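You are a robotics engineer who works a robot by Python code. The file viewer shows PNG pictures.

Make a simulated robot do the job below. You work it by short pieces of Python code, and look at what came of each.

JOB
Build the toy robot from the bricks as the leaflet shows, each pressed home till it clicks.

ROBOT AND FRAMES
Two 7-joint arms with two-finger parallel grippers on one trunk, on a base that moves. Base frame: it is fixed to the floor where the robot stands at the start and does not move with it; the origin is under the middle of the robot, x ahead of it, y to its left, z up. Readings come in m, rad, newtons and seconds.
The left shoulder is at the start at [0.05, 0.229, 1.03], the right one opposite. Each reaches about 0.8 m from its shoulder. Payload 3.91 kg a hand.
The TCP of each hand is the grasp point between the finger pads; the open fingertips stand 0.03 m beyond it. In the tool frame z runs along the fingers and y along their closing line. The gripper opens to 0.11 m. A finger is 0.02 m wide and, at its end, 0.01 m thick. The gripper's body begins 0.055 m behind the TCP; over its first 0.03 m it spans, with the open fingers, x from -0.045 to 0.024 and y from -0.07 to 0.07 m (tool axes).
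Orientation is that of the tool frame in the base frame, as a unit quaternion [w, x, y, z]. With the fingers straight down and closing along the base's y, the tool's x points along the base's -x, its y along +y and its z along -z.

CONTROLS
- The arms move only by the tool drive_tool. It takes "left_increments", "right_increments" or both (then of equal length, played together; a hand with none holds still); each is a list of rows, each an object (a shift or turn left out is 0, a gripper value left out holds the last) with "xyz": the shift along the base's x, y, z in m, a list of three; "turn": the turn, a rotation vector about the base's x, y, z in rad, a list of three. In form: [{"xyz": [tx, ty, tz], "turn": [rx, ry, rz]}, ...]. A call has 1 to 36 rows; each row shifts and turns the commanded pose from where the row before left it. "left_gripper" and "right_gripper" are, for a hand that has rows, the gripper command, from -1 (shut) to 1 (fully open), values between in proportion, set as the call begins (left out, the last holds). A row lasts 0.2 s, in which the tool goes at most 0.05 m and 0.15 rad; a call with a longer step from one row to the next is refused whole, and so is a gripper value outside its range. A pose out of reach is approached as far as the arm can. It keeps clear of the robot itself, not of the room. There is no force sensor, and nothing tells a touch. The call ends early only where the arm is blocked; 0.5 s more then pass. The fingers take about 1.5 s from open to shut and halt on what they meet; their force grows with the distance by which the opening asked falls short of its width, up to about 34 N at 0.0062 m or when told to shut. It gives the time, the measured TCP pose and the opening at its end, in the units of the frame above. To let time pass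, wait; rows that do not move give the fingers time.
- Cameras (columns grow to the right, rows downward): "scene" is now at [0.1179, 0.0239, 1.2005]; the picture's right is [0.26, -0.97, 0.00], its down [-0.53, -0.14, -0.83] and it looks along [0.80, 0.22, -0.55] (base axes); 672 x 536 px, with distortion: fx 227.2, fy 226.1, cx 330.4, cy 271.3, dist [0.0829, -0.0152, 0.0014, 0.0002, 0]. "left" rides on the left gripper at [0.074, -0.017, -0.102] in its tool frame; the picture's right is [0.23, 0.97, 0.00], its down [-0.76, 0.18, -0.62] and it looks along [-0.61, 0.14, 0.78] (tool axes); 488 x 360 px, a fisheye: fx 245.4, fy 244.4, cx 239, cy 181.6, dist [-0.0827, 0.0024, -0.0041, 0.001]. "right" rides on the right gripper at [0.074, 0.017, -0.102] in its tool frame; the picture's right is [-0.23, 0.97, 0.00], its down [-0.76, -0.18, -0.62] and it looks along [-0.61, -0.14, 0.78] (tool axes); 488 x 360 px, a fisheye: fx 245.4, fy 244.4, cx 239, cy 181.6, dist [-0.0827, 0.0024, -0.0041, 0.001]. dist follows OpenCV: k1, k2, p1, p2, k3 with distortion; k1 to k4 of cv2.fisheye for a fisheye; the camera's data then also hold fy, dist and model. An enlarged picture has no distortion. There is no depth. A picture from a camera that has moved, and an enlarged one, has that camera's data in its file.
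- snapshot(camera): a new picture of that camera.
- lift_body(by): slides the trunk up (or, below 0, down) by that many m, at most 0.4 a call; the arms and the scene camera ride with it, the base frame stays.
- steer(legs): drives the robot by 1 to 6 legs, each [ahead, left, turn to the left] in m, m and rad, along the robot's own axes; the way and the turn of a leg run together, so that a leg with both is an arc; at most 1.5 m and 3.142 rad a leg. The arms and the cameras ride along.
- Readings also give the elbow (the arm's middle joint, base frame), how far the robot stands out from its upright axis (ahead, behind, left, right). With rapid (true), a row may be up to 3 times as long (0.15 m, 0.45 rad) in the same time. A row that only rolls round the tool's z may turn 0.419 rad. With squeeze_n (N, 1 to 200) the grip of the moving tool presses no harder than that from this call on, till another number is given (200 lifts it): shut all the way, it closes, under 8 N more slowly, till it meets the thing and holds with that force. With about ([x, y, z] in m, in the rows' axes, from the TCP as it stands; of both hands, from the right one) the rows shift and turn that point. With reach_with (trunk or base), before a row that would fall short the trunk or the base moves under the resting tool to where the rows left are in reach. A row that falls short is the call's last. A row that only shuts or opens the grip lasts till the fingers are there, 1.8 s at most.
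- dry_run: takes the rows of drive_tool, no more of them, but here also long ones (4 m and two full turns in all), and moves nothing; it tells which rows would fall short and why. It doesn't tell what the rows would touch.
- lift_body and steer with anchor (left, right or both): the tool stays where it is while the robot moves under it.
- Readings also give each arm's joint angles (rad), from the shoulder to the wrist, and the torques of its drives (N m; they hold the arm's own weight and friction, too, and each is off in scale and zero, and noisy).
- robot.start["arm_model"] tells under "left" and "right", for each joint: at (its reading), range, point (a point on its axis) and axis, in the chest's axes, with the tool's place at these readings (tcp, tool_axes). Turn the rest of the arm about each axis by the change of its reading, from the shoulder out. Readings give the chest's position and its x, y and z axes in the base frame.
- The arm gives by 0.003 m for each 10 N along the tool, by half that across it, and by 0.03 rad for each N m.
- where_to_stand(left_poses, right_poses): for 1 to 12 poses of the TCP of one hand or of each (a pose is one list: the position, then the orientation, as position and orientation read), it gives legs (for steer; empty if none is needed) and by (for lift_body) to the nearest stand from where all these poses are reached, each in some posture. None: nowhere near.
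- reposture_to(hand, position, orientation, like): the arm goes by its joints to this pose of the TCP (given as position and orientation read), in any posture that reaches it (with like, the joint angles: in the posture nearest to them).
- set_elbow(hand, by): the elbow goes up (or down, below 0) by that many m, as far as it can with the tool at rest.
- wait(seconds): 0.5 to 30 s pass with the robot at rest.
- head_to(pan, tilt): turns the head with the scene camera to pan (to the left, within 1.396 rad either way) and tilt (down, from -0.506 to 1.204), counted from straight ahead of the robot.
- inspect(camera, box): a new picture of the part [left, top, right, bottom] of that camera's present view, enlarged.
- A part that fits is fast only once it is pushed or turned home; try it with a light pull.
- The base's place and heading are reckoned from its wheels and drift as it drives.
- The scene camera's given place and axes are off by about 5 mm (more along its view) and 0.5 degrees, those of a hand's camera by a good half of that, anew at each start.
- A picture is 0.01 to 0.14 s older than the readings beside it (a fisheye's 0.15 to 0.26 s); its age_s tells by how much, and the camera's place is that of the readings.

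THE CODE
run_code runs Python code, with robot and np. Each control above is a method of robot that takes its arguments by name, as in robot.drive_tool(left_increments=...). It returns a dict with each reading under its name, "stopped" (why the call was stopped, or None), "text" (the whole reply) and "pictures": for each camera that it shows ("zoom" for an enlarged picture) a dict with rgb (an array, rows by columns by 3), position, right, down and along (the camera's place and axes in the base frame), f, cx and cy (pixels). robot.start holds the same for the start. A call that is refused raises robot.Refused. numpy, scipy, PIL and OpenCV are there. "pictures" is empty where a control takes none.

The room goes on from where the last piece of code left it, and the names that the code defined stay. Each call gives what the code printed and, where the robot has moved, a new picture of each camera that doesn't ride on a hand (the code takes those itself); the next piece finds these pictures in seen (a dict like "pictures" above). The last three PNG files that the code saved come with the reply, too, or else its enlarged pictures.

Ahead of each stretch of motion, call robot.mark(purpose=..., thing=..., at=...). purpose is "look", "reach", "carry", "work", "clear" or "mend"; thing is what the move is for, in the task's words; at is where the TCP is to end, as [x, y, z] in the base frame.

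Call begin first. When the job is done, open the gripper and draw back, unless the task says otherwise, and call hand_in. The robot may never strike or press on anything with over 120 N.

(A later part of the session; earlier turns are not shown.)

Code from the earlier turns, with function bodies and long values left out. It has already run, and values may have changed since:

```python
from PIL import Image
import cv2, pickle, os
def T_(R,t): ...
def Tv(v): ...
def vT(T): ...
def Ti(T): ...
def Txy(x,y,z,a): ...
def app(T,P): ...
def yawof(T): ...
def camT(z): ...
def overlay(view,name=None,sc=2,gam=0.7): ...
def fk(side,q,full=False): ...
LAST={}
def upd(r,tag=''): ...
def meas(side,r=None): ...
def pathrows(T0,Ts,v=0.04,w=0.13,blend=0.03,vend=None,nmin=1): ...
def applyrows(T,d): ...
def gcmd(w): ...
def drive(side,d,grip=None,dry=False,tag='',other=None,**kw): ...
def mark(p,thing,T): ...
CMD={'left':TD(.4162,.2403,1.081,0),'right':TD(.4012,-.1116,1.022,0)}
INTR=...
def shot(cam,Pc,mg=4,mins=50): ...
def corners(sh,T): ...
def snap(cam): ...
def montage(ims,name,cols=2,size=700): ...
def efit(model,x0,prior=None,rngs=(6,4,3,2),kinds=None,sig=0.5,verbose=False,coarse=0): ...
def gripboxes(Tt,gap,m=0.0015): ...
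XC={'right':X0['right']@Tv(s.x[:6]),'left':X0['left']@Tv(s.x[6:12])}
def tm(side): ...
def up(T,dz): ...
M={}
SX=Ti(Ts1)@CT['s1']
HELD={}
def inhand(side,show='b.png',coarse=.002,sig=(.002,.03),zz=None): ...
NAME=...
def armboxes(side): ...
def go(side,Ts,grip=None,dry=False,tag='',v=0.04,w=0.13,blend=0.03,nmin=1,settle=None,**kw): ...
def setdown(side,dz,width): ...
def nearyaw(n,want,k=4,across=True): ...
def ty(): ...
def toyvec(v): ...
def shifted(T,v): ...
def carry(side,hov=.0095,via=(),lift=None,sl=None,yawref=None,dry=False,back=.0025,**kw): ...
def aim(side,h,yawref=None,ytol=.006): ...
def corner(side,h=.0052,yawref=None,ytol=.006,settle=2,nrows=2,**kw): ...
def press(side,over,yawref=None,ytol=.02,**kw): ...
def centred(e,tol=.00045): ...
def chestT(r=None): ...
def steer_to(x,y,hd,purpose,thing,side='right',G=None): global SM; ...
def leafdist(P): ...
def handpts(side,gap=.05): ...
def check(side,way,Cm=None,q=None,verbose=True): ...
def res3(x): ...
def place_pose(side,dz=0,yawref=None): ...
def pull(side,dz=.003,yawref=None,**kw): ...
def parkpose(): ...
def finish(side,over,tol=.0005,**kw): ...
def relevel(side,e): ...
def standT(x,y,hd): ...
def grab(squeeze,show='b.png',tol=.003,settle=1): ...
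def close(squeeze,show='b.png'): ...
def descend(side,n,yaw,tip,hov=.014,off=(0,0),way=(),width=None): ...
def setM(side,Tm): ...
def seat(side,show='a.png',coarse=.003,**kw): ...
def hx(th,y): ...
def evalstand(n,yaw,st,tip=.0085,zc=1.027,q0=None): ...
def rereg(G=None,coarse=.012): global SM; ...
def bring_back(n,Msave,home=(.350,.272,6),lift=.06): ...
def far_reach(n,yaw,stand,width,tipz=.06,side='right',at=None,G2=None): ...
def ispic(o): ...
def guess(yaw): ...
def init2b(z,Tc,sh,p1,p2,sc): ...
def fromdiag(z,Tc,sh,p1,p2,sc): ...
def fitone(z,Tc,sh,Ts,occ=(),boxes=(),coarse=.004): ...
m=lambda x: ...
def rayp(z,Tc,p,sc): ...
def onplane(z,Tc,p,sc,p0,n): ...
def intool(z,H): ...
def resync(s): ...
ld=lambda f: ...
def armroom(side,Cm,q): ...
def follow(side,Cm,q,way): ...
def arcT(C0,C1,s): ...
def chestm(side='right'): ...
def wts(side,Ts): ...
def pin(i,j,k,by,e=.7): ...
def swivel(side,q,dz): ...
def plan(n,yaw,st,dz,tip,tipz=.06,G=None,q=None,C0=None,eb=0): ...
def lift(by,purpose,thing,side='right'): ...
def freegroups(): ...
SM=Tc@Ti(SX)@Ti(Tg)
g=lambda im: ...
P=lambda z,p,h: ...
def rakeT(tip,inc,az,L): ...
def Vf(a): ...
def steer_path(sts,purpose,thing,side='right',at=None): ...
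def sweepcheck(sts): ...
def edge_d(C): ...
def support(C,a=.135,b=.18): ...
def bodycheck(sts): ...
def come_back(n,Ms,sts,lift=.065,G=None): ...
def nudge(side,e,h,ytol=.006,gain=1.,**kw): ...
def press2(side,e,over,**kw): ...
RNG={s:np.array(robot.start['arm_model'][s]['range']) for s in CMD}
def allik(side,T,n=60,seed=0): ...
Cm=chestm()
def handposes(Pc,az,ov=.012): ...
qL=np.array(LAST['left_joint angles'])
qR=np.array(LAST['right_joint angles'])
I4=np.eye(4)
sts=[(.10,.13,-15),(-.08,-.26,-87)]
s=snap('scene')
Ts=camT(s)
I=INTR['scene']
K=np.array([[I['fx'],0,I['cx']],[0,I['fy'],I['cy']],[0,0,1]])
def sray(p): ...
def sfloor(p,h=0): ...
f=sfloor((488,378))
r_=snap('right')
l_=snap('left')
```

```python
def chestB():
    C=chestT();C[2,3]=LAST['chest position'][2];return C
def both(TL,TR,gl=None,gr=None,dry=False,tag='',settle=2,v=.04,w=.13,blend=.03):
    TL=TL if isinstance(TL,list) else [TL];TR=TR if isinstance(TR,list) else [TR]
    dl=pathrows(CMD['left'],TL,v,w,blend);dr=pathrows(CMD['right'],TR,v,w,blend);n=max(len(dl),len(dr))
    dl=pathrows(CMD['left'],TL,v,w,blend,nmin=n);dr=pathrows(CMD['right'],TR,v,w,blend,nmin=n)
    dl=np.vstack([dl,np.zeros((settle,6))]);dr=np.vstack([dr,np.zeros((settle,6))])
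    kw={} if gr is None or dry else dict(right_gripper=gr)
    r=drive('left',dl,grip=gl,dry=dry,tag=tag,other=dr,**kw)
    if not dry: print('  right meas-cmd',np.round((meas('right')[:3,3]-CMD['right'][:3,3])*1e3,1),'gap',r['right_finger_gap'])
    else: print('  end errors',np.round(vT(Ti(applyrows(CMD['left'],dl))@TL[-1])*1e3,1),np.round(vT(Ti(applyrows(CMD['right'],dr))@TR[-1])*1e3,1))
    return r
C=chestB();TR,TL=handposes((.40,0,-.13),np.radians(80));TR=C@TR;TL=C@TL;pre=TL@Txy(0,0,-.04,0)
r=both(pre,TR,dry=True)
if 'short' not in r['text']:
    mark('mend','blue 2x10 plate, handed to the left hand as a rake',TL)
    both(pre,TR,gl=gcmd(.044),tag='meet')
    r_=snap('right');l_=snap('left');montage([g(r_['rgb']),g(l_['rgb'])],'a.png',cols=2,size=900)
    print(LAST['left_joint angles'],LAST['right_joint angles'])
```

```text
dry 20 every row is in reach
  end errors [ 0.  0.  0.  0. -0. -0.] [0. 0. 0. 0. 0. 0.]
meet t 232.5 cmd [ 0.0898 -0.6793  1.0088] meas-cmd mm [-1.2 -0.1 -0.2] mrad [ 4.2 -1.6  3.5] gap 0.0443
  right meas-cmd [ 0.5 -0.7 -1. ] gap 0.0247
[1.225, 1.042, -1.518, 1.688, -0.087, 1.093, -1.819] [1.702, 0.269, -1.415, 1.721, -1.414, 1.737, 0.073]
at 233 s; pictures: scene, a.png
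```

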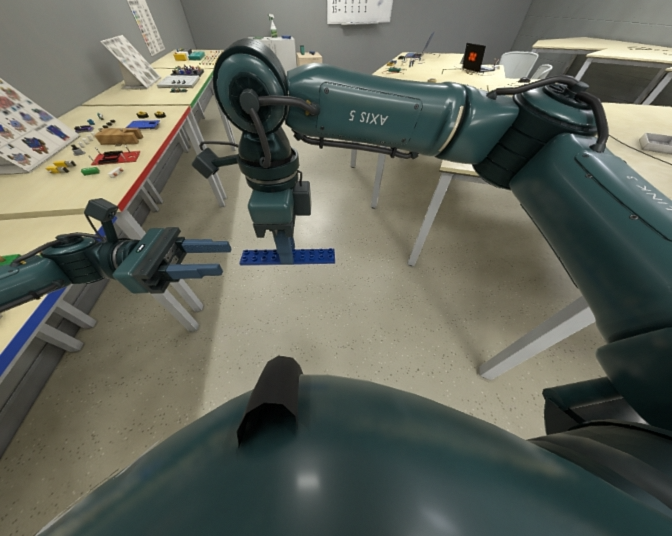

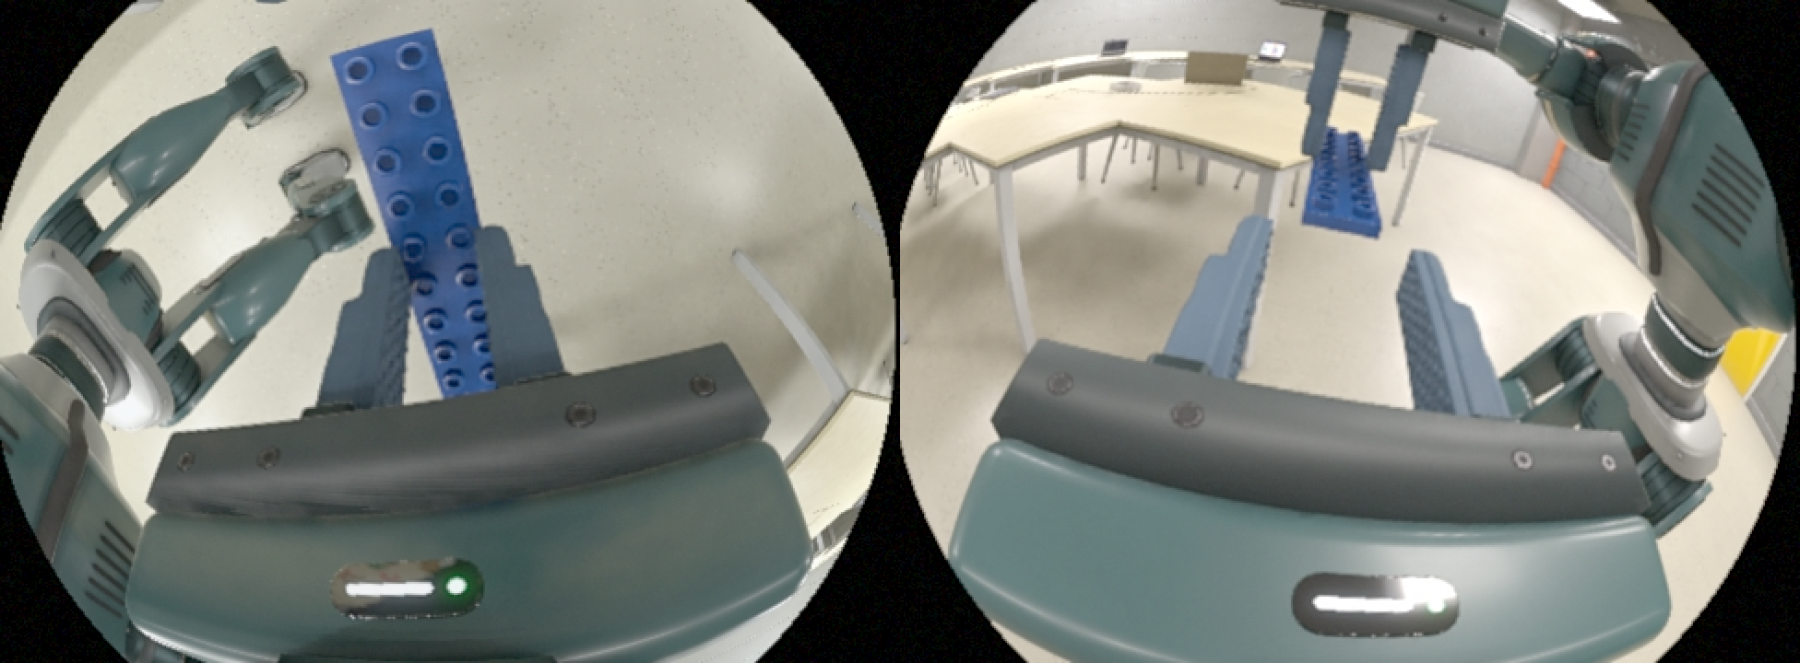

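```python
def seeplate(side,sh,Tg,sig=(.004,.015),coarse=.005,show='a.png',boxes=True,kinds=None):
    """pose of a piece in this hand's tool frame, from the guess Tg"""
    X=XC[side];gap=LAST[side+'_finger_gap'];z=shot(side,app(Ti(X),corners(sh,Tg)),mg=12,mins=70)
    o='left' if side=='right' else 'right';To=Ti(CMD[side])@CMD[o]
    bx=gripboxes(np.eye(4),gap,.001)+(gripboxes(To,LAST[o+'_finger_gap'],.003) if boxes else [])
    m=lambda x:[(z,X,[(sh,Tg@Tv(x),1)],bx)]
    x,info=efit(m,np.zeros(6),prior=lambda x:x/np.r_[[sig[0]]*3,[sig[1]]*3],coarse=coarse,rngs=(8,5,3,2),kinds=kinds)
    if show: overlay(m(x)[0],show)
    print('seeplate change',np.round(x*1e3,2),'sd',np.round(info['sd']*1e3,2),info['n'],info['med'],info['inl']);return Tg@Tv(x)
inhand('right',show=None)
sh=(10,2,'p');Tg=Ti(CMD['left'])@CMD['right']@HELD['right']['T'];print(np.round(Tg,4))
Pl=seeplate('left',sh,Tg);print(np.round(Pl,4))
```

```text
inhand: bottom centre in tool mm [-0.47 -0.11 38.55] mrad [ 1.   4.  -0.5] change [ 0.   -0.06 -0.01 -4.22  1.41 -0.73] sd [0.05 0.07 0.12 6.85 2.81 0.95] 751 0.17 0.95
[[-0.004  -0.001   1.     -0.0033]
 [-0.0005 -1.     -0.001   0.0001]
 [ 1.     -0.0005  0.004   0.1385]
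 [ 0.      0.      0.      1.    ]]
seeplate change [ 0.1  -0.94 -0.37  1.86 -4.7   5.75] sd [0.33 0.05 0.09 2.13 0.56 0.76] 748 0.51 0.92
[[ 0.0007  0.0009  1.     -0.0037]
 [-0.0062 -1.      0.0009  0.0011]
 [ 1.     -0.0062 -0.0007  0.1386]
 [ 0.      0.      0.      1.    ]]
at 233 s; pictures: a.png
```

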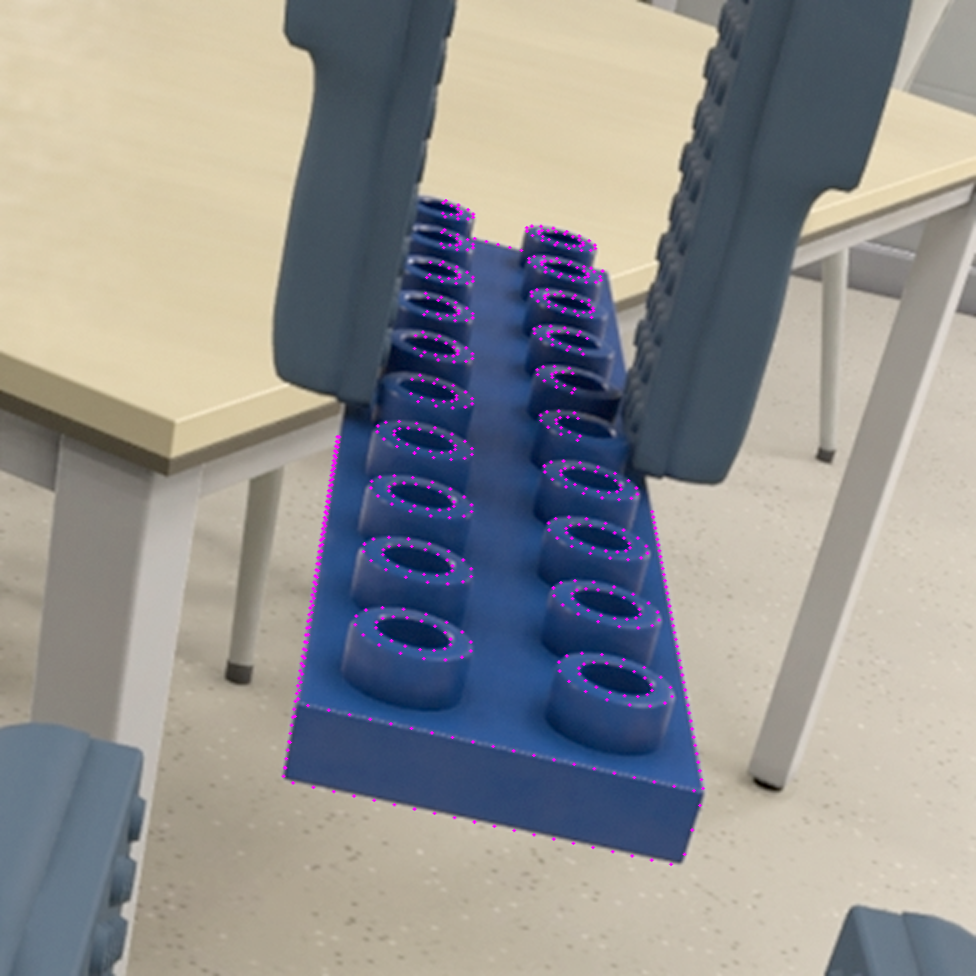

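```python
want=T_(np.array([[0,0,1.],[0,-1,0],[1,0,0]]),[-.00315,0,.097])
Tn=CMD['left']@Pl@Ti(want);old=CMD['left'].copy()
d=pathrows(CMD['left'],[Tn@Txy(0,0,-.003,0)],v=.016);last=np.r_[Tn[:3,2]*.003,0,0,0]
drive('left',np.vstack([d,last,np.zeros((2,6))]),tag='over the end')
Pl=seeplate('left',sh,Ti(CMD['left'])@old@Pl,sig=(.002,.01),coarse=.003);print(np.round(Pl,4),'near end',app(Pl,[-.08,0,.00315])*1e3)
```

```text
over the end t 234.0 cmd [ 0.0486 -0.6738  1.0083] meas-cmd mm [-2.8 -0.9 -0.7] mrad [ 3.6 -2.3  1.6] gap 0.0443
seeplate change [-0.43  0.12 -0.4   1.29 -0.11 -6.27] sd [0.24 0.05 0.08 2.19 0.62 0.77] 722 0.42 0.93
[[ 0.0001  0.0013  1.     -0.0035]
 [ 0.0063 -1.      0.0013 -0.0001]
 [ 1.      0.0063 -0.0001  0.0966]
 [ 0.      0.      0.      1.    ]] near end [-0.4044 -0.62   16.5694]
at 234 s; pictures: scene, a.png
```

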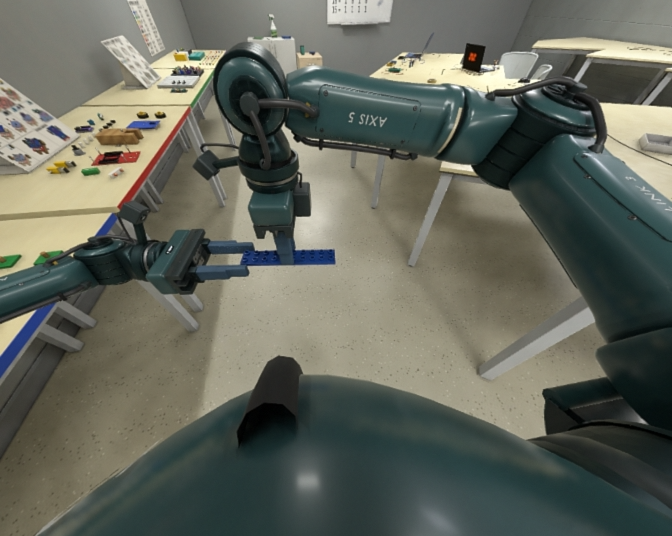

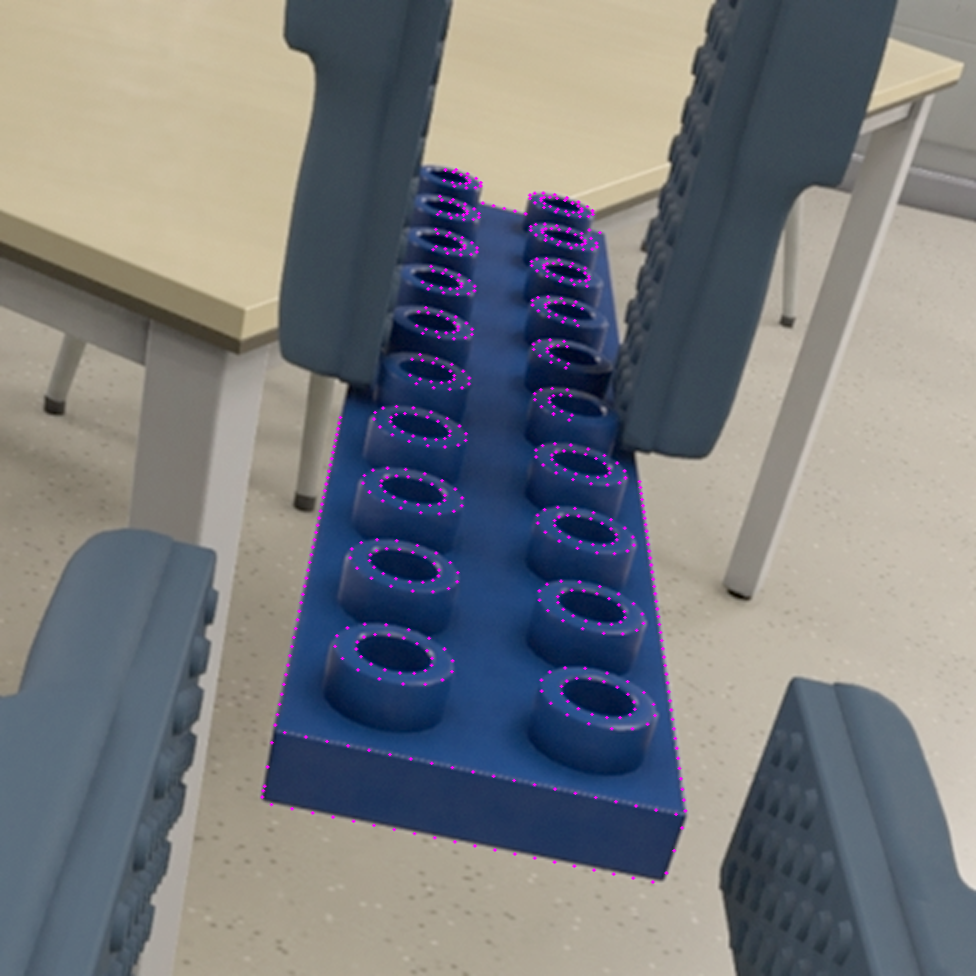

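```python
r=drive('left',np.zeros((1,6)),grip=-1,squeeze_n=30,tag='left close')
print(r['right_finger_gap'])
Pl=seeplate('left',sh,Pl,sig=(.002,.02),coarse=.002);print(np.round(Pl,4))
assert .028<r['left_finger_gap']<.033
mark('clear',NAME['b210'],up(CMD['right'],.04))
r=drive('right',np.zeros((1,6)),grip=gcmd(.0305),tag='right open');print(r['left_finger_gap'])
Pl=seeplate('left',sh,Pl,sig=(.002,.02),coarse=.002,show='b.png');print(np.round(Pl,4))
HELD['left']=dict(n='b210',T=Pl);del HELD['right']
```

```text
left close t 234.8 cmd [ 0.0486 -0.6738  1.0083] meas-cmd mm [-2.7 -1.1 -0.6] mrad [-0.5  0.7  3. ] gap 0.0309
0.0247
seeplate change [ 0.11 -0.51 -0.15 -1.07 -0.29  0.67] sd [0.32 0.05 0.11 2.26 0.76 0.87] 679 0.43 0.94
[[ 0.0004  0.0002  1.     -0.0037]
 [ 0.0056 -1.      0.0002  0.0004]
 [ 1.      0.0056 -0.0004  0.0967]
 [ 0.      0.      0.      1.    ]]
right open t 235.6 cmd [-0.0476 -0.6666  1.0441] meas-cmd mm [ 0.5 -0.7 -1. ] mrad [2.1 1.9 2.6] gap 0.0307
0.0308
seeplate change [ 0.01 -0.03 -0.02 -0.99  0.43 -0.16] sd [0.31 0.04 0.1  2.06 0.71 0.65] 800 0.43 0.93
[[-0.     -0.0008  1.     -0.0037]
 [ 0.0058 -1.     -0.0008  0.0004]
 [ 1.      0.0058  0.      0.0967]
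 [ 0.      0.      0.      1.    ]]
at 236 s; pictures: scene, a.png, b.png
```

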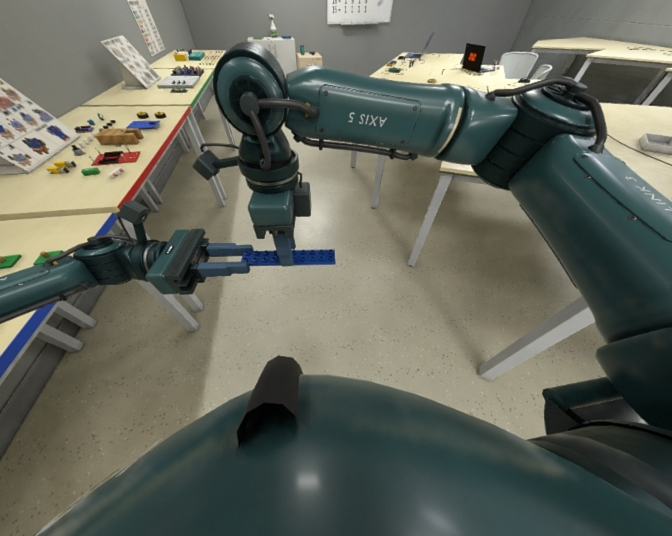

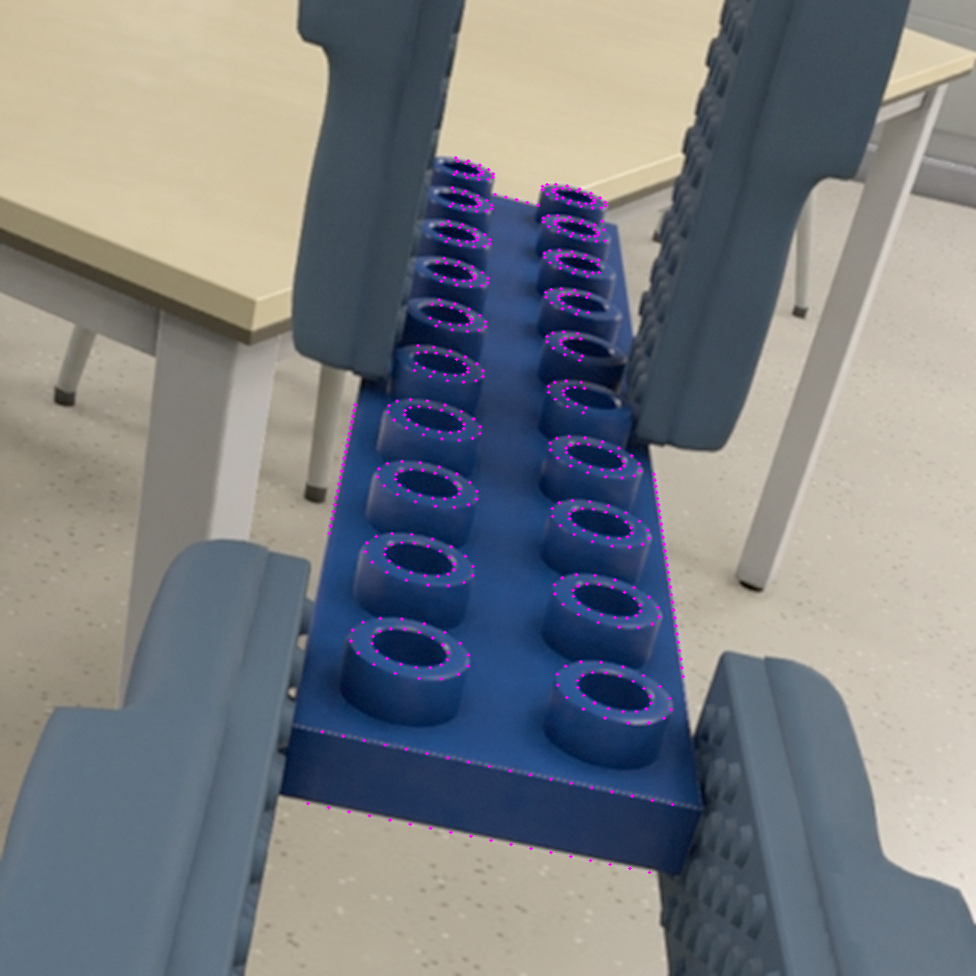

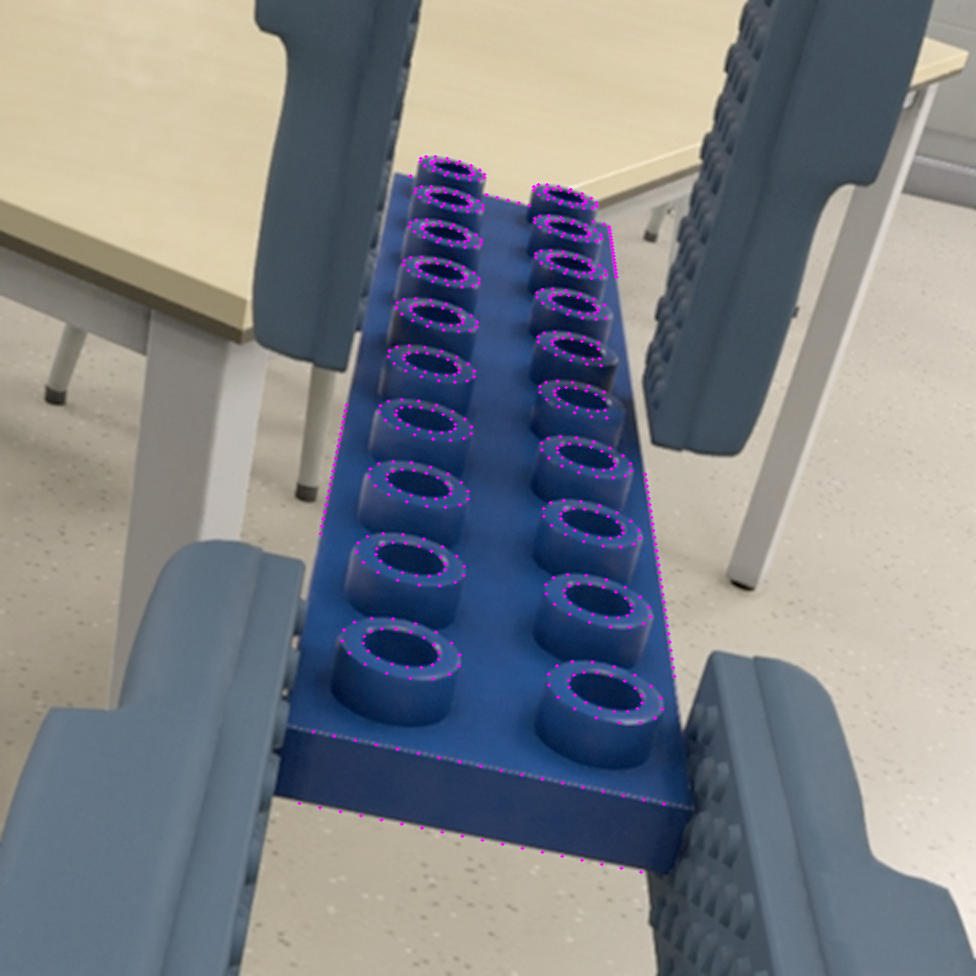

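```python
RK=HELD['left']['T']
def rakepts(T): return app(T@RK,[[.0799,j*.0159,k*.0063] for j in(-1,1) for k in(0,1)])
def hookpt(T):
    P=rakepts(T);i=np.argsort(P[:,2])[:2];return P[i].mean(0)
for q4,q6 in((.13,0),(.25,-.1),(.35,-.15),(.35,-.3),(.45,-.3),(.6,-.45)):
    from scipy.optimize import brentq
    f=lambda q2:hookpt(fk('left',np.array([0,q2,1.57,q4,0,q6,-1.57])))[2]+.772
    q2=brentq(f,.1,1.);q=np.array([0,q2,1.57,q4,0,q6,-1.57]);T,p,a=fk('left',q,True);h=hookpt(T)
    print(q4,q6,'q2',round(q2,3),'hook',np.round(h-p[1],4),'incl',round(np.degrees(np.arcsin(-T[2,2])),1),'upper arm deg',round(np.degrees(np.arctan2(p[3][1]-p[1][1],-p[3][2])),1))
qL=np.array(LAST['left_joint angles']);TL0=fk('left',qL);print(np.round(TL0,3))
qf=np.array([0,.55,1.57,.6,0,-.45,-1.57]);print('final hook',hookpt(fk('left',qf)))
def Rtool(z,xh):
    z=np.array(z,float)/np.linalg.norm(z);x=np.array(xh,float);x-=z*(x@z);x/=np.linalg.norm(x);return np.c_[x,np.cross(z,x),z]
Tmid=T_(Rtool([.6,-.3,-.6],[0,0,1]),[.47,.30,-.38]);way=[up(TL0@Txy(0,0,-.03,0),-.035),Tmid]
qs,w=follow('left',I4,qL,way);print(w,np.round(qs[-1],2))
for s_ in np.linspace(0,1,9):
    q=qs[-1]+(qf-qs[-1])*s_;T,p,a=fk('left',q,True);print(round(s_,2),'tcp',np.round(T[:3,3],2),'tip',np.round(hookpt(T),2),'elbow',np.round(p[3],2))
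```

```text
0.13 0 q2 0.588 hook [ 0.0004  0.601  -0.772 ] incl 48.9 upper arm deg 37.4
0.25 -0.1 q2 0.542 hook [ 0.0004  0.5993 -0.772 ] incl 50.3 upper arm deg 34.8
0.35 -0.15 q2 0.49 hook [ 0.0005  0.5951 -0.772 ] incl 50.5 upper arm deg 31.7
0.35 -0.3 q2 0.542 hook [ 0.0004  0.5901 -0.772 ] incl 56.1 upper arm deg 34.7
0.45 -0.3 q2 0.47 hook [ 0.0005  0.586  -0.772 ] incl 54.5 upper arm deg 30.6
0.6 -0.45 q2 0.409 hook [ 0.0005  0.5668 -0.772 ] incl 58.0 upper arm deg 27.1
[[ 0.    -0.987 -0.163  0.415]
 [-0.001  0.163 -0.987  0.094]
 [ 1.     0.    -0.001 -0.13 ]
 [ 0.     0.     0.     1.   ]]
final hook [ 0.0505  0.8985 -0.6848]
1.5347030513016014e-05 [ 1.17  1.19 -1.96  1.8  -0.1  -0.24 -1.66]
0.0 tcp [ 0.47  0.3  -0.38] tip [ 0.59  0.24 -0.5 ] elbow [ 0.17  0.51 -0.06]
0.12 tcp [ 0.58  0.31 -0.29] tip [ 0.73  0.26 -0.37] elbow [ 0.18  0.5  -0.08]
0.25 tcp [ 0.65  0.37 -0.19] tip [ 0.83  0.35 -0.23] elbow [ 0.19  0.49 -0.1 ]
0.38 tcp [ 0.68  0.47 -0.12] tip [ 0.85  0.51 -0.14] elbow [ 0.19  0.47 -0.13]
0.5 tcp [ 0.64  0.61 -0.12] tip [ 0.8   0.69 -0.13] elbow [ 0.18  0.46 -0.16]
0.62 tcp [ 0.55  0.74 -0.17] tip [ 0.67  0.87 -0.21] elbow [ 0.16  0.45 -0.19]
0.75 tcp [ 0.4   0.83 -0.28] tip [ 0.48  0.98 -0.36] elbow [ 0.13  0.44 -0.21]
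0.88 tcp [ 0.23  0.85 -0.42] tip [ 0.26  0.99 -0.53] elbow [ 0.09  0.43 -0.24]
1.0 tcp [ 0.05  0.8  -0.54] tip [ 0.05  0.9  -0.68] elbow [ 0.05  0.41 -0.25]
at 236 s; pictures: none, as the robot has not moved
```

```python
def slabroom(Cmap,q):
    """least room of the left arm, hand and rake to the puzzle table's slab, legs and the floor (map frame)"""
    Tt,p,a=fk('left',q,True);T=Cmap@Tt;p=app(Cmap,p);s=np.linspace(0,1,16)[:,None];o={}
    parts=(('upper',p[1]+s*(p[3]-p[1]),.055),('fore',p[3]+s*(p[5]-p[3]),.05),('wrist',p[5]+s*(app(T,[0,0,-.11])-p[5]),.045),('hand',app(T,handpts('left',.032)),0),('rake',app(T,[[0,0,z] for z in np.linspace(.03,.177,6)]),.016))
    def slab(P):
        dx=(.531-.0525*(P[:,1]-.274))-P[:,0];dz=np.maximum(.749-P[:,2],P[:,2]-.7755);return np.hypot(np.maximum(dx,0),np.maximum(dz,0))
    def leg(P): return np.min([np.hypot(np.maximum(abs(P[:,0]-c[0])-.02,0),np.maximum(abs(P[:,1]-c[1])-.021,0)) for c in((.592,-.155),(.587,-.015),(.64,-1.16),(1.17,-.129))],0)
    return dict(slab=min(slab(P).min()-r for n,P,r in parts),leg=min(leg(P).min()-r for n,P,r in parts),floor=hookpt(T)[2])
Clow=chestm('left');Clow[2,3]=.78;print(Clow[:3,3],np.degrees(yawof(Clow)))
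qmid=np.array([.55,.85,-1.5,.8,0,0,-1.7]);Tmid=fk('left',qmid);print(np.round(Tmid[:3,3],3),hookpt(Tmid))
way=[up(TL0@Txy(0,0,-.03,0),-.04),Tmid]
qs,w=follow('left',I4,qL,way);print(w,np.round(qs[-1],2),np.round([fk('left',q)[:3,3] for q in qs[::4]],2).tolist())
rs=[slabroom(Clow,q) for q in qs];print({k:round(float(min(r[k] for r in rs)),3) for k in rs[0]})
qf=np.array([.12,.56,1.57,.5,0,-.35,-1.57])
for s_ in np.linspace(0,1,9):
    q=qs[-1]+(qf-qs[-1])*s_;T,p,a=fk('left',q,True);print(round(s_,2),'tcp',np.round(T[:3,3],2),'tip',np.round(hookpt(T),2),{k:round(float(v),3) for k,v in slabroom(Clow,q).items()})
C=chestB();r=both([C@T for T in way],up(CMD['right'],.035),dry=True,settle=0)
```

```text
[-0.074  -0.2625  0.78  ] -85.20538703260475
[ 0.441  0.494 -0.59 ] [ 0.538   0.5023 -0.7375]
1.868044123867437e-05 [ 0.55  0.85 -1.5   0.8   0.41 -0.   -2.11] [[0.42, 0.1, -0.14], [0.42, 0.15, -0.2], [0.42, 0.2, -0.26], [0.43, 0.25, -0.32], [0.43, 0.31, -0.38], [0.43, 0.36, -0.44], [0.44, 0.41, -0.49], [0.44, 0.46, -0.55]]
{'slab': 0.063, 'leg': 0.158, 'floor': 0.043}
0.0 tcp [ 0.44  0.49 -0.59] tip [ 0.54  0.5  -0.74] {'slab': 0.182, 'leg': 0.228, 'floor': 0.043}
0.12 tcp [ 0.51  0.52 -0.54] tip [ 0.63  0.54 -0.67] {'slab': 0.192, 'leg': 0.232, 'floor': 0.115}
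0.25 tcp [ 0.54  0.57 -0.49] tip [ 0.67  0.63 -0.6 ] {'slab': 0.201, 'leg': 0.234, 'floor': 0.182}
0.38 tcp [ 0.53  0.63 -0.45] tip [ 0.65  0.72 -0.55] {'slab': 0.209, 'leg': 0.233, 'floor': 0.23}
0.5 tcp [ 0.49  0.7  -0.43] tip [ 0.6   0.81 -0.53] {'slab': 0.215, 'leg': 0.229, 'floor': 0.249}
0.62 tcp [ 0.42  0.76 -0.44] tip [ 0.5   0.88 -0.54] {'slab': 0.215, 'leg': 0.222, 'floor': 0.239}
0.75 tcp [ 0.32  0.8  -0.46] tip [ 0.38  0.92 -0.58] {'slab': 0.222, 'leg': 0.191, 'floor': 0.201}
0.88 tcp [ 0.22  0.81 -0.51] tip [ 0.25  0.93 -0.63] {'slab': 0.235, 'leg': 0.099, 'floor': 0.145}
1.0 tcp [ 0.12  0.79 -0.56] tip [ 0.13  0.89 -0.7 ] {'slab': 0.252, 'leg': 0.02, 'floor': 0.081}
dry 18 every row is in reach
  end errors [ 0.  0.  0. -0. -0.  0.] [0. 0. 0. 0. 0. 0.]
at 236 s; pictures: scene
```

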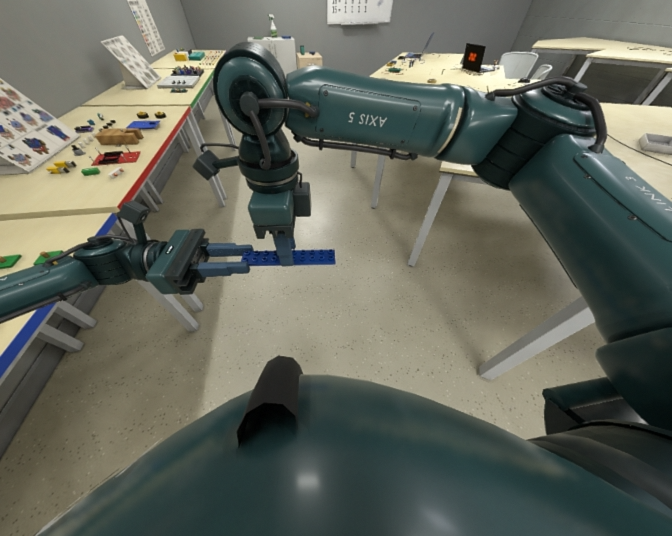

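```python
qmid=np.array([.68,.8,-1.5,.8,0,0,-1.7]);Tmid=fk('left',qmid);print(np.round(Tmid[:3,3],3),hookpt(Tmid))
way=[up(TL0@Txy(0,0,-.03,0),-.04),Tmid];qs,w=follow('left',I4,qL,way)
for Cq in(chestm('left'),Clow):
    rs=[slabroom(Cq,q) for q in (qs if Cq is not Clow else qs[-1:])];print({k:round(float(min(r[k] for r in rs)),3) for k in rs[0]})
print('lowering',min(slabroom(up(Clow,h),qs[-1])['slab'] for h in np.linspace(0,.35,15)))
C=chestB();TRpark=up(CMD['right'],.035)
r=both([C@T for T in way],TRpark,dry=True,settle=0)
assert 'short' not in r['text']
mark('mend','blue plate as a rake for the fallen yellow plate',C@Tmid)
dl=pathrows(CMD['left'],[C@T for T in way]);dr=np.zeros_like(dl);dr[:3,2]=[.01,.015,.01]
drive('left',dl,other=dr,tag='rake down')
mark('look','fallen yellow 2x4 plate',CMD['left'])
r=robot.head_to(pan=1.35,tilt=.8);upd(r,'head');print(LAST['left_joint angles'],LAST['left_finger_gap'],LAST['chest position'])
```

```text
[ 0.522  0.458 -0.544] [ 0.6373  0.4577 -0.6777]
{'slab': 0.106, 'leg': 0.179, 'floor': 0.457}
{'slab': 0.185, 'leg': 0.257, 'floor': 0.102}
lowering 0.10880230423188313
dry 17 every row is in reach
  end errors [ 0.  0.  0. -0. -0.  0.] [0. 0. 0. 0. 0. 0.]
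rake down t 239.4 cmd [ 0.4198 -0.752   0.5941] meas-cmd mm [-3.7  0.2 -3.8] mrad [-0.5  3.   1.2] gap 0.0308
[0.684, 0.808, -1.504, 0.815, 0.227, -0.003, -1.922] 0.0308 [-0.0795, -0.2675, 1.1323]
at 241 s; pictures: scene
```

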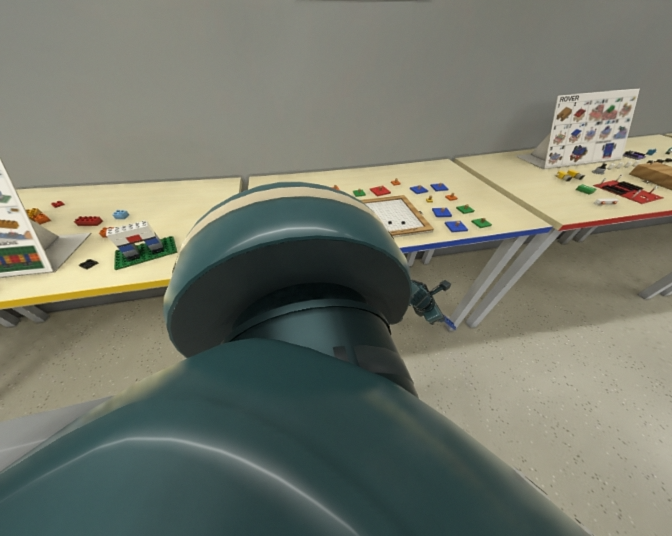

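```python
vs=rereg([['base'],['k22'],['lb1','red24'],['redpl'],['yel','or1']],coarse=.035)
montage([overlay(v) for v in vs],'a.png',cols=3,size=600)
Cm=chestm('left');print(Cm[:3,3],np.degrees(yawof(Cm)),M['left'],SM)
r_=snap('right');l_=snap('left');montage([g(r_['rgb']),g(l_['rgb'])],'b.png',cols=2,size=900)
```

```text
scenereg [-4.17 -6.05 -3.77] [ 1.  -4.1 -9.2] 4661 0.44 0.85
  map shift at table [  3.  -12.8   0. ] -9.2
[-0.0758 -0.266   1.1288] -85.73312670579824 [[ 1.     -0.0072  0.     -0.0056]
 [ 0.0072  1.      0.     -0.001 ]
 [ 0.      0.      1.      0.0041]
 [ 0.      0.      0.      1.    ]] [[ 1.      0.009  -0.0007  0.0028]
 [-0.009   1.      0.0025 -0.0038]
 [ 0.0007 -0.0025  1.     -0.0003]
 [ 0.      0.      0.      1.    ]]
at 241 s; pictures: a.png, b.png
```

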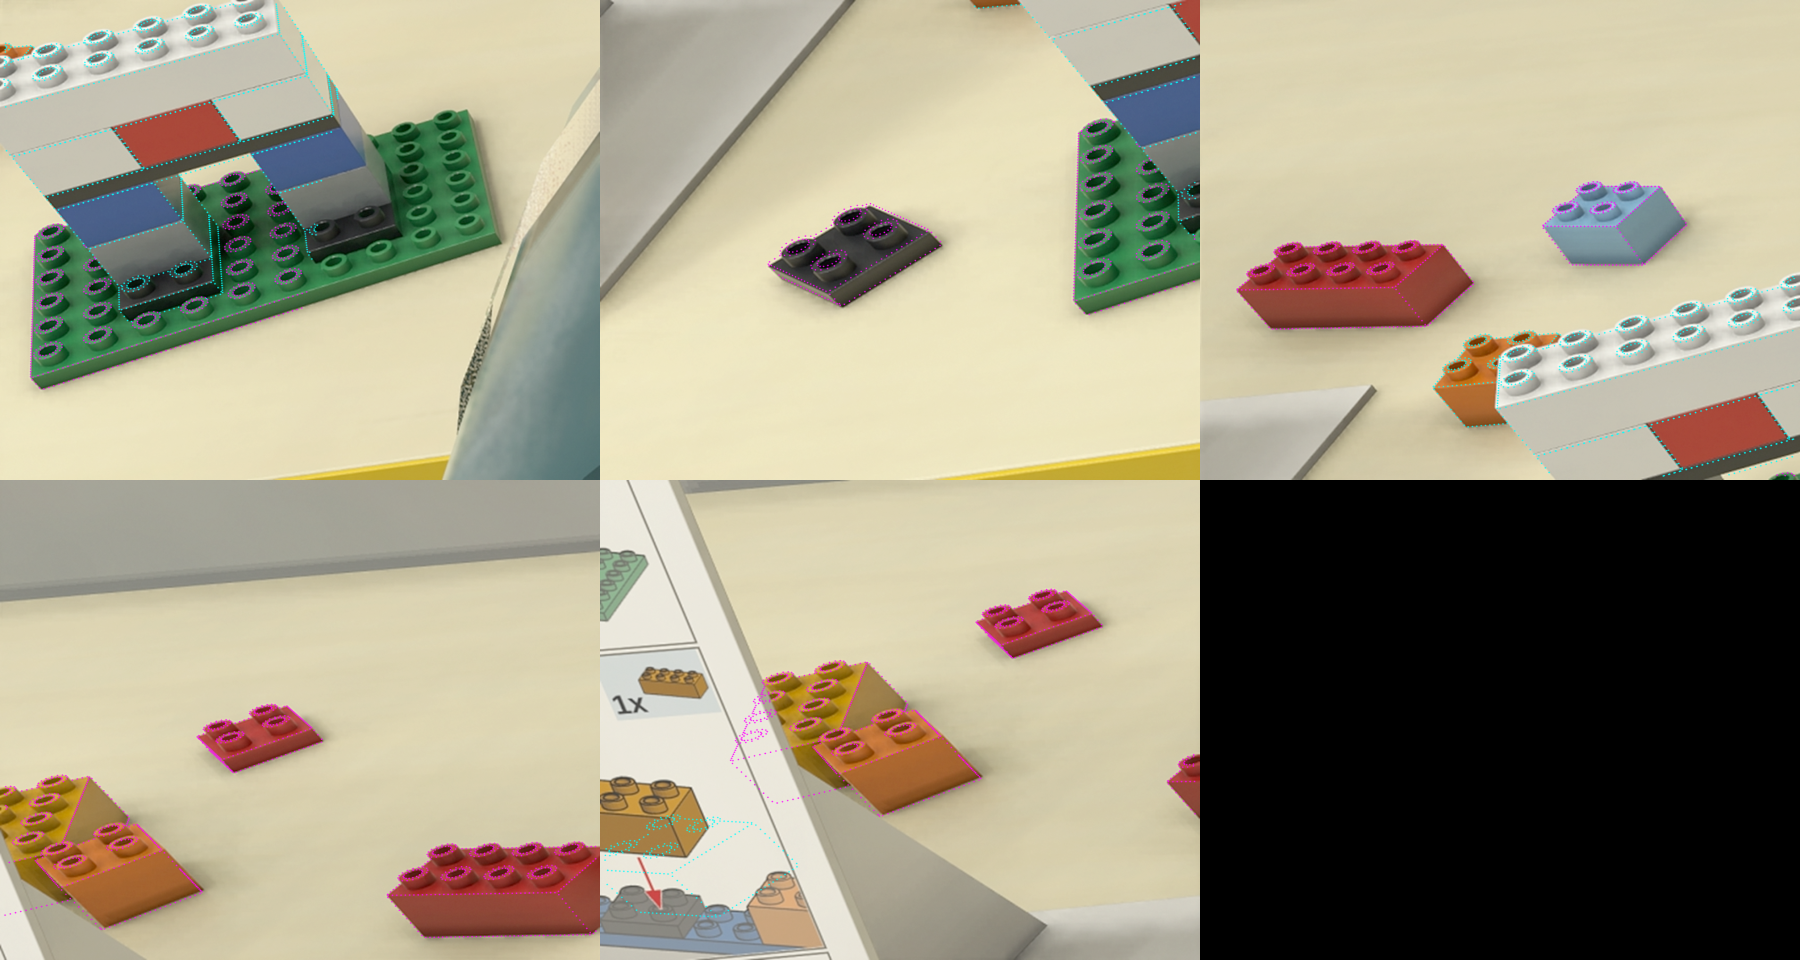

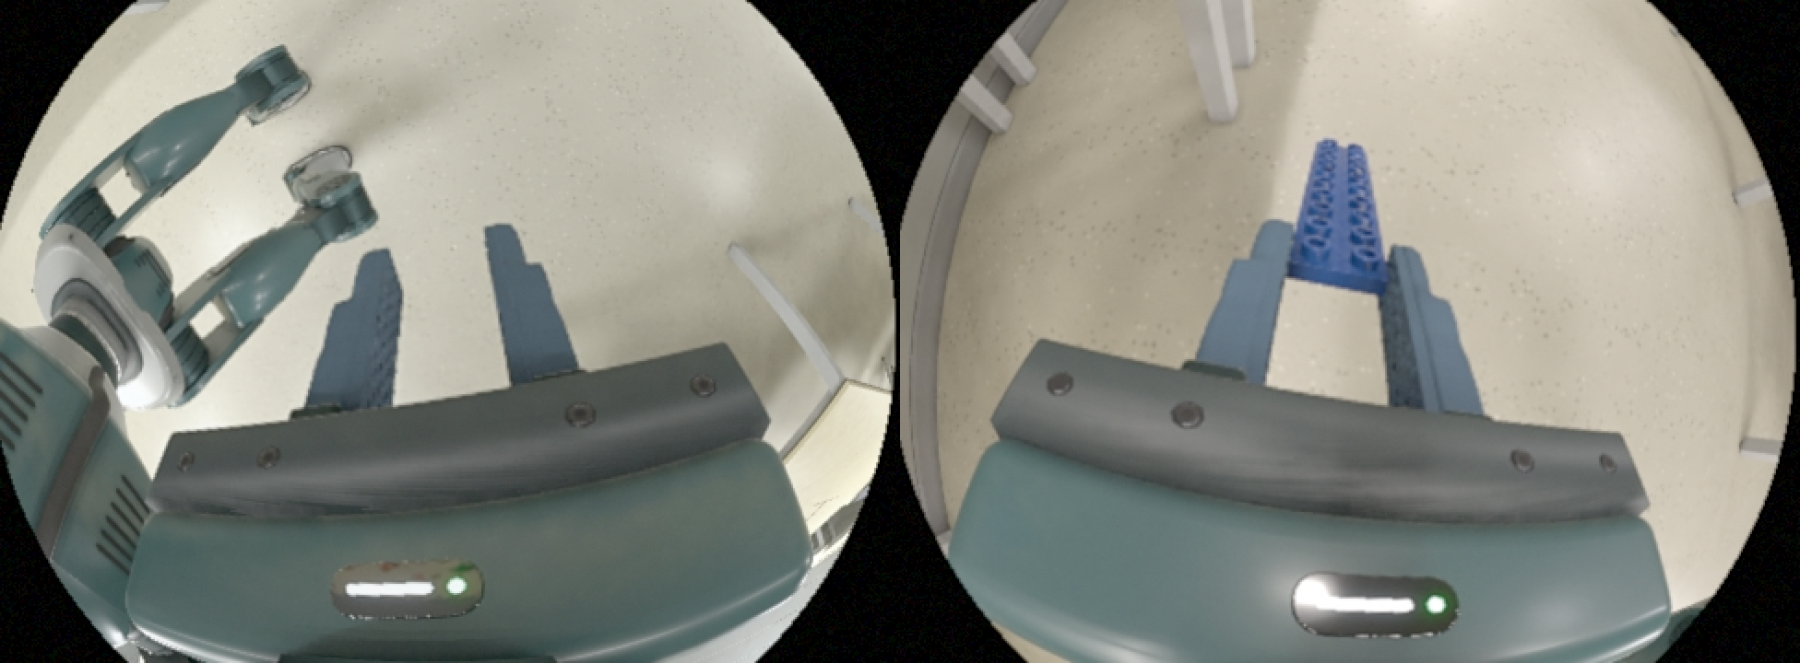

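```python
print(LAST['trunk travel left (down, up)'])
lift(LAST['trunk travel left (down, up)'][0],'mend','fallen yellow 2x4 plate',side='left')
print(LAST['trunk travel left (down, up)'],LAST['chest axes'],LAST['left_joint angles'],LAST['left_position'])
r_=snap('right');l_=snap('left');montage([g(r_['rgb']),g(l_['rgb'])],'b.png',cols=2,size=900)
```

```text
[-0.351, 0.152]
lift_body t 246.3 chest [-0.0814, -0.2685, 0.7827] stopped None [array([-1.7, -0.7, -3.2]), array([-0.7, -0.1, -0.6])] gaps 0.0308 0.0307 [0.551, 0.295, 0.515, 0.346]
[0.0, 0.503] [[0.0816, -0.9967, 0.0], [0.9967, 0.0816, 0.0], [0.0, 0.0, 1.0]] [0.684, 0.808, -1.504, 0.815, 0.244, -0.003, -1.939] [0.4181, -0.7527, 0.2399]
at 246 s; pictures: scene, b.png
```

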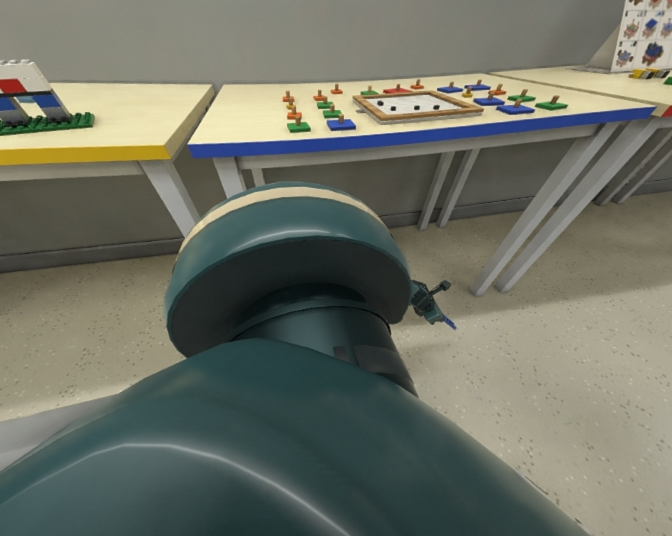

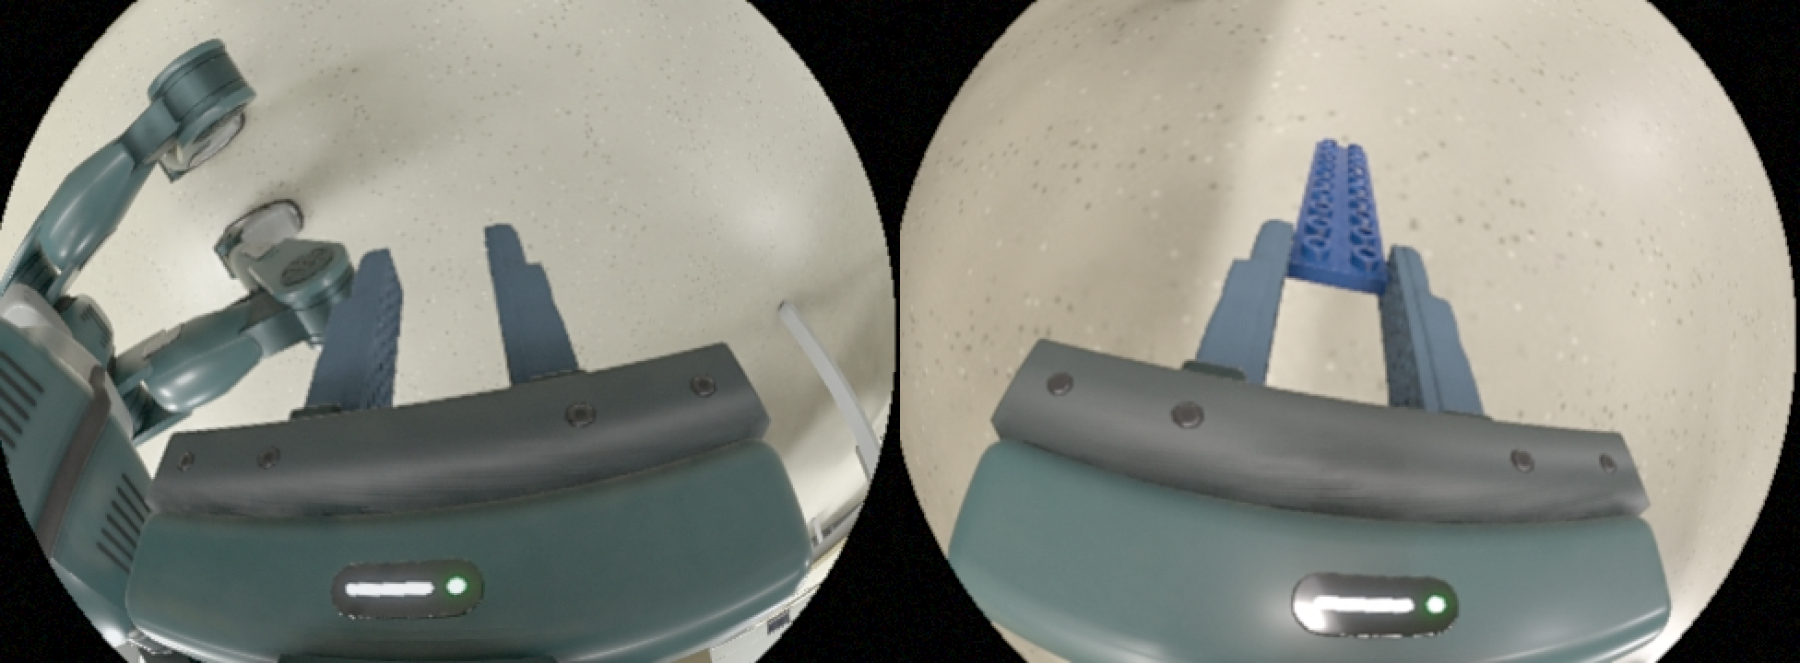

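```python
zP=robot.inspect(camera='scene',box=[130,120,290,200])['pictures']['zoom'];zP['cam']='scene'
Image.fromarray(cv2.resize(g(zP['rgb']),None,fx=2,fy=2,interpolation=cv2.INTER_CUBIC)).save('a.png')
TcP=SM@camT(zP)@SX;print(TcP)
zQ=robot.inspect(camera='scene',box=[150,170,430,400])['pictures']['zoom'];Image.fromarray(cv2.resize(g(zQ['rgb']),None,fx=2,fy=2,interpolation=cv2.INTER_CUBIC)).save('b.png')
```

```text
[[-0.1495 -0.7084  0.6898  0.008 ]
 [-0.9888  0.1073 -0.1041 -0.3099]
 [-0.0003 -0.6977 -0.7164  0.9342]
 [ 0.      0.      0.      1.    ]]
at 246 s; pictures: a.png, b.png
```

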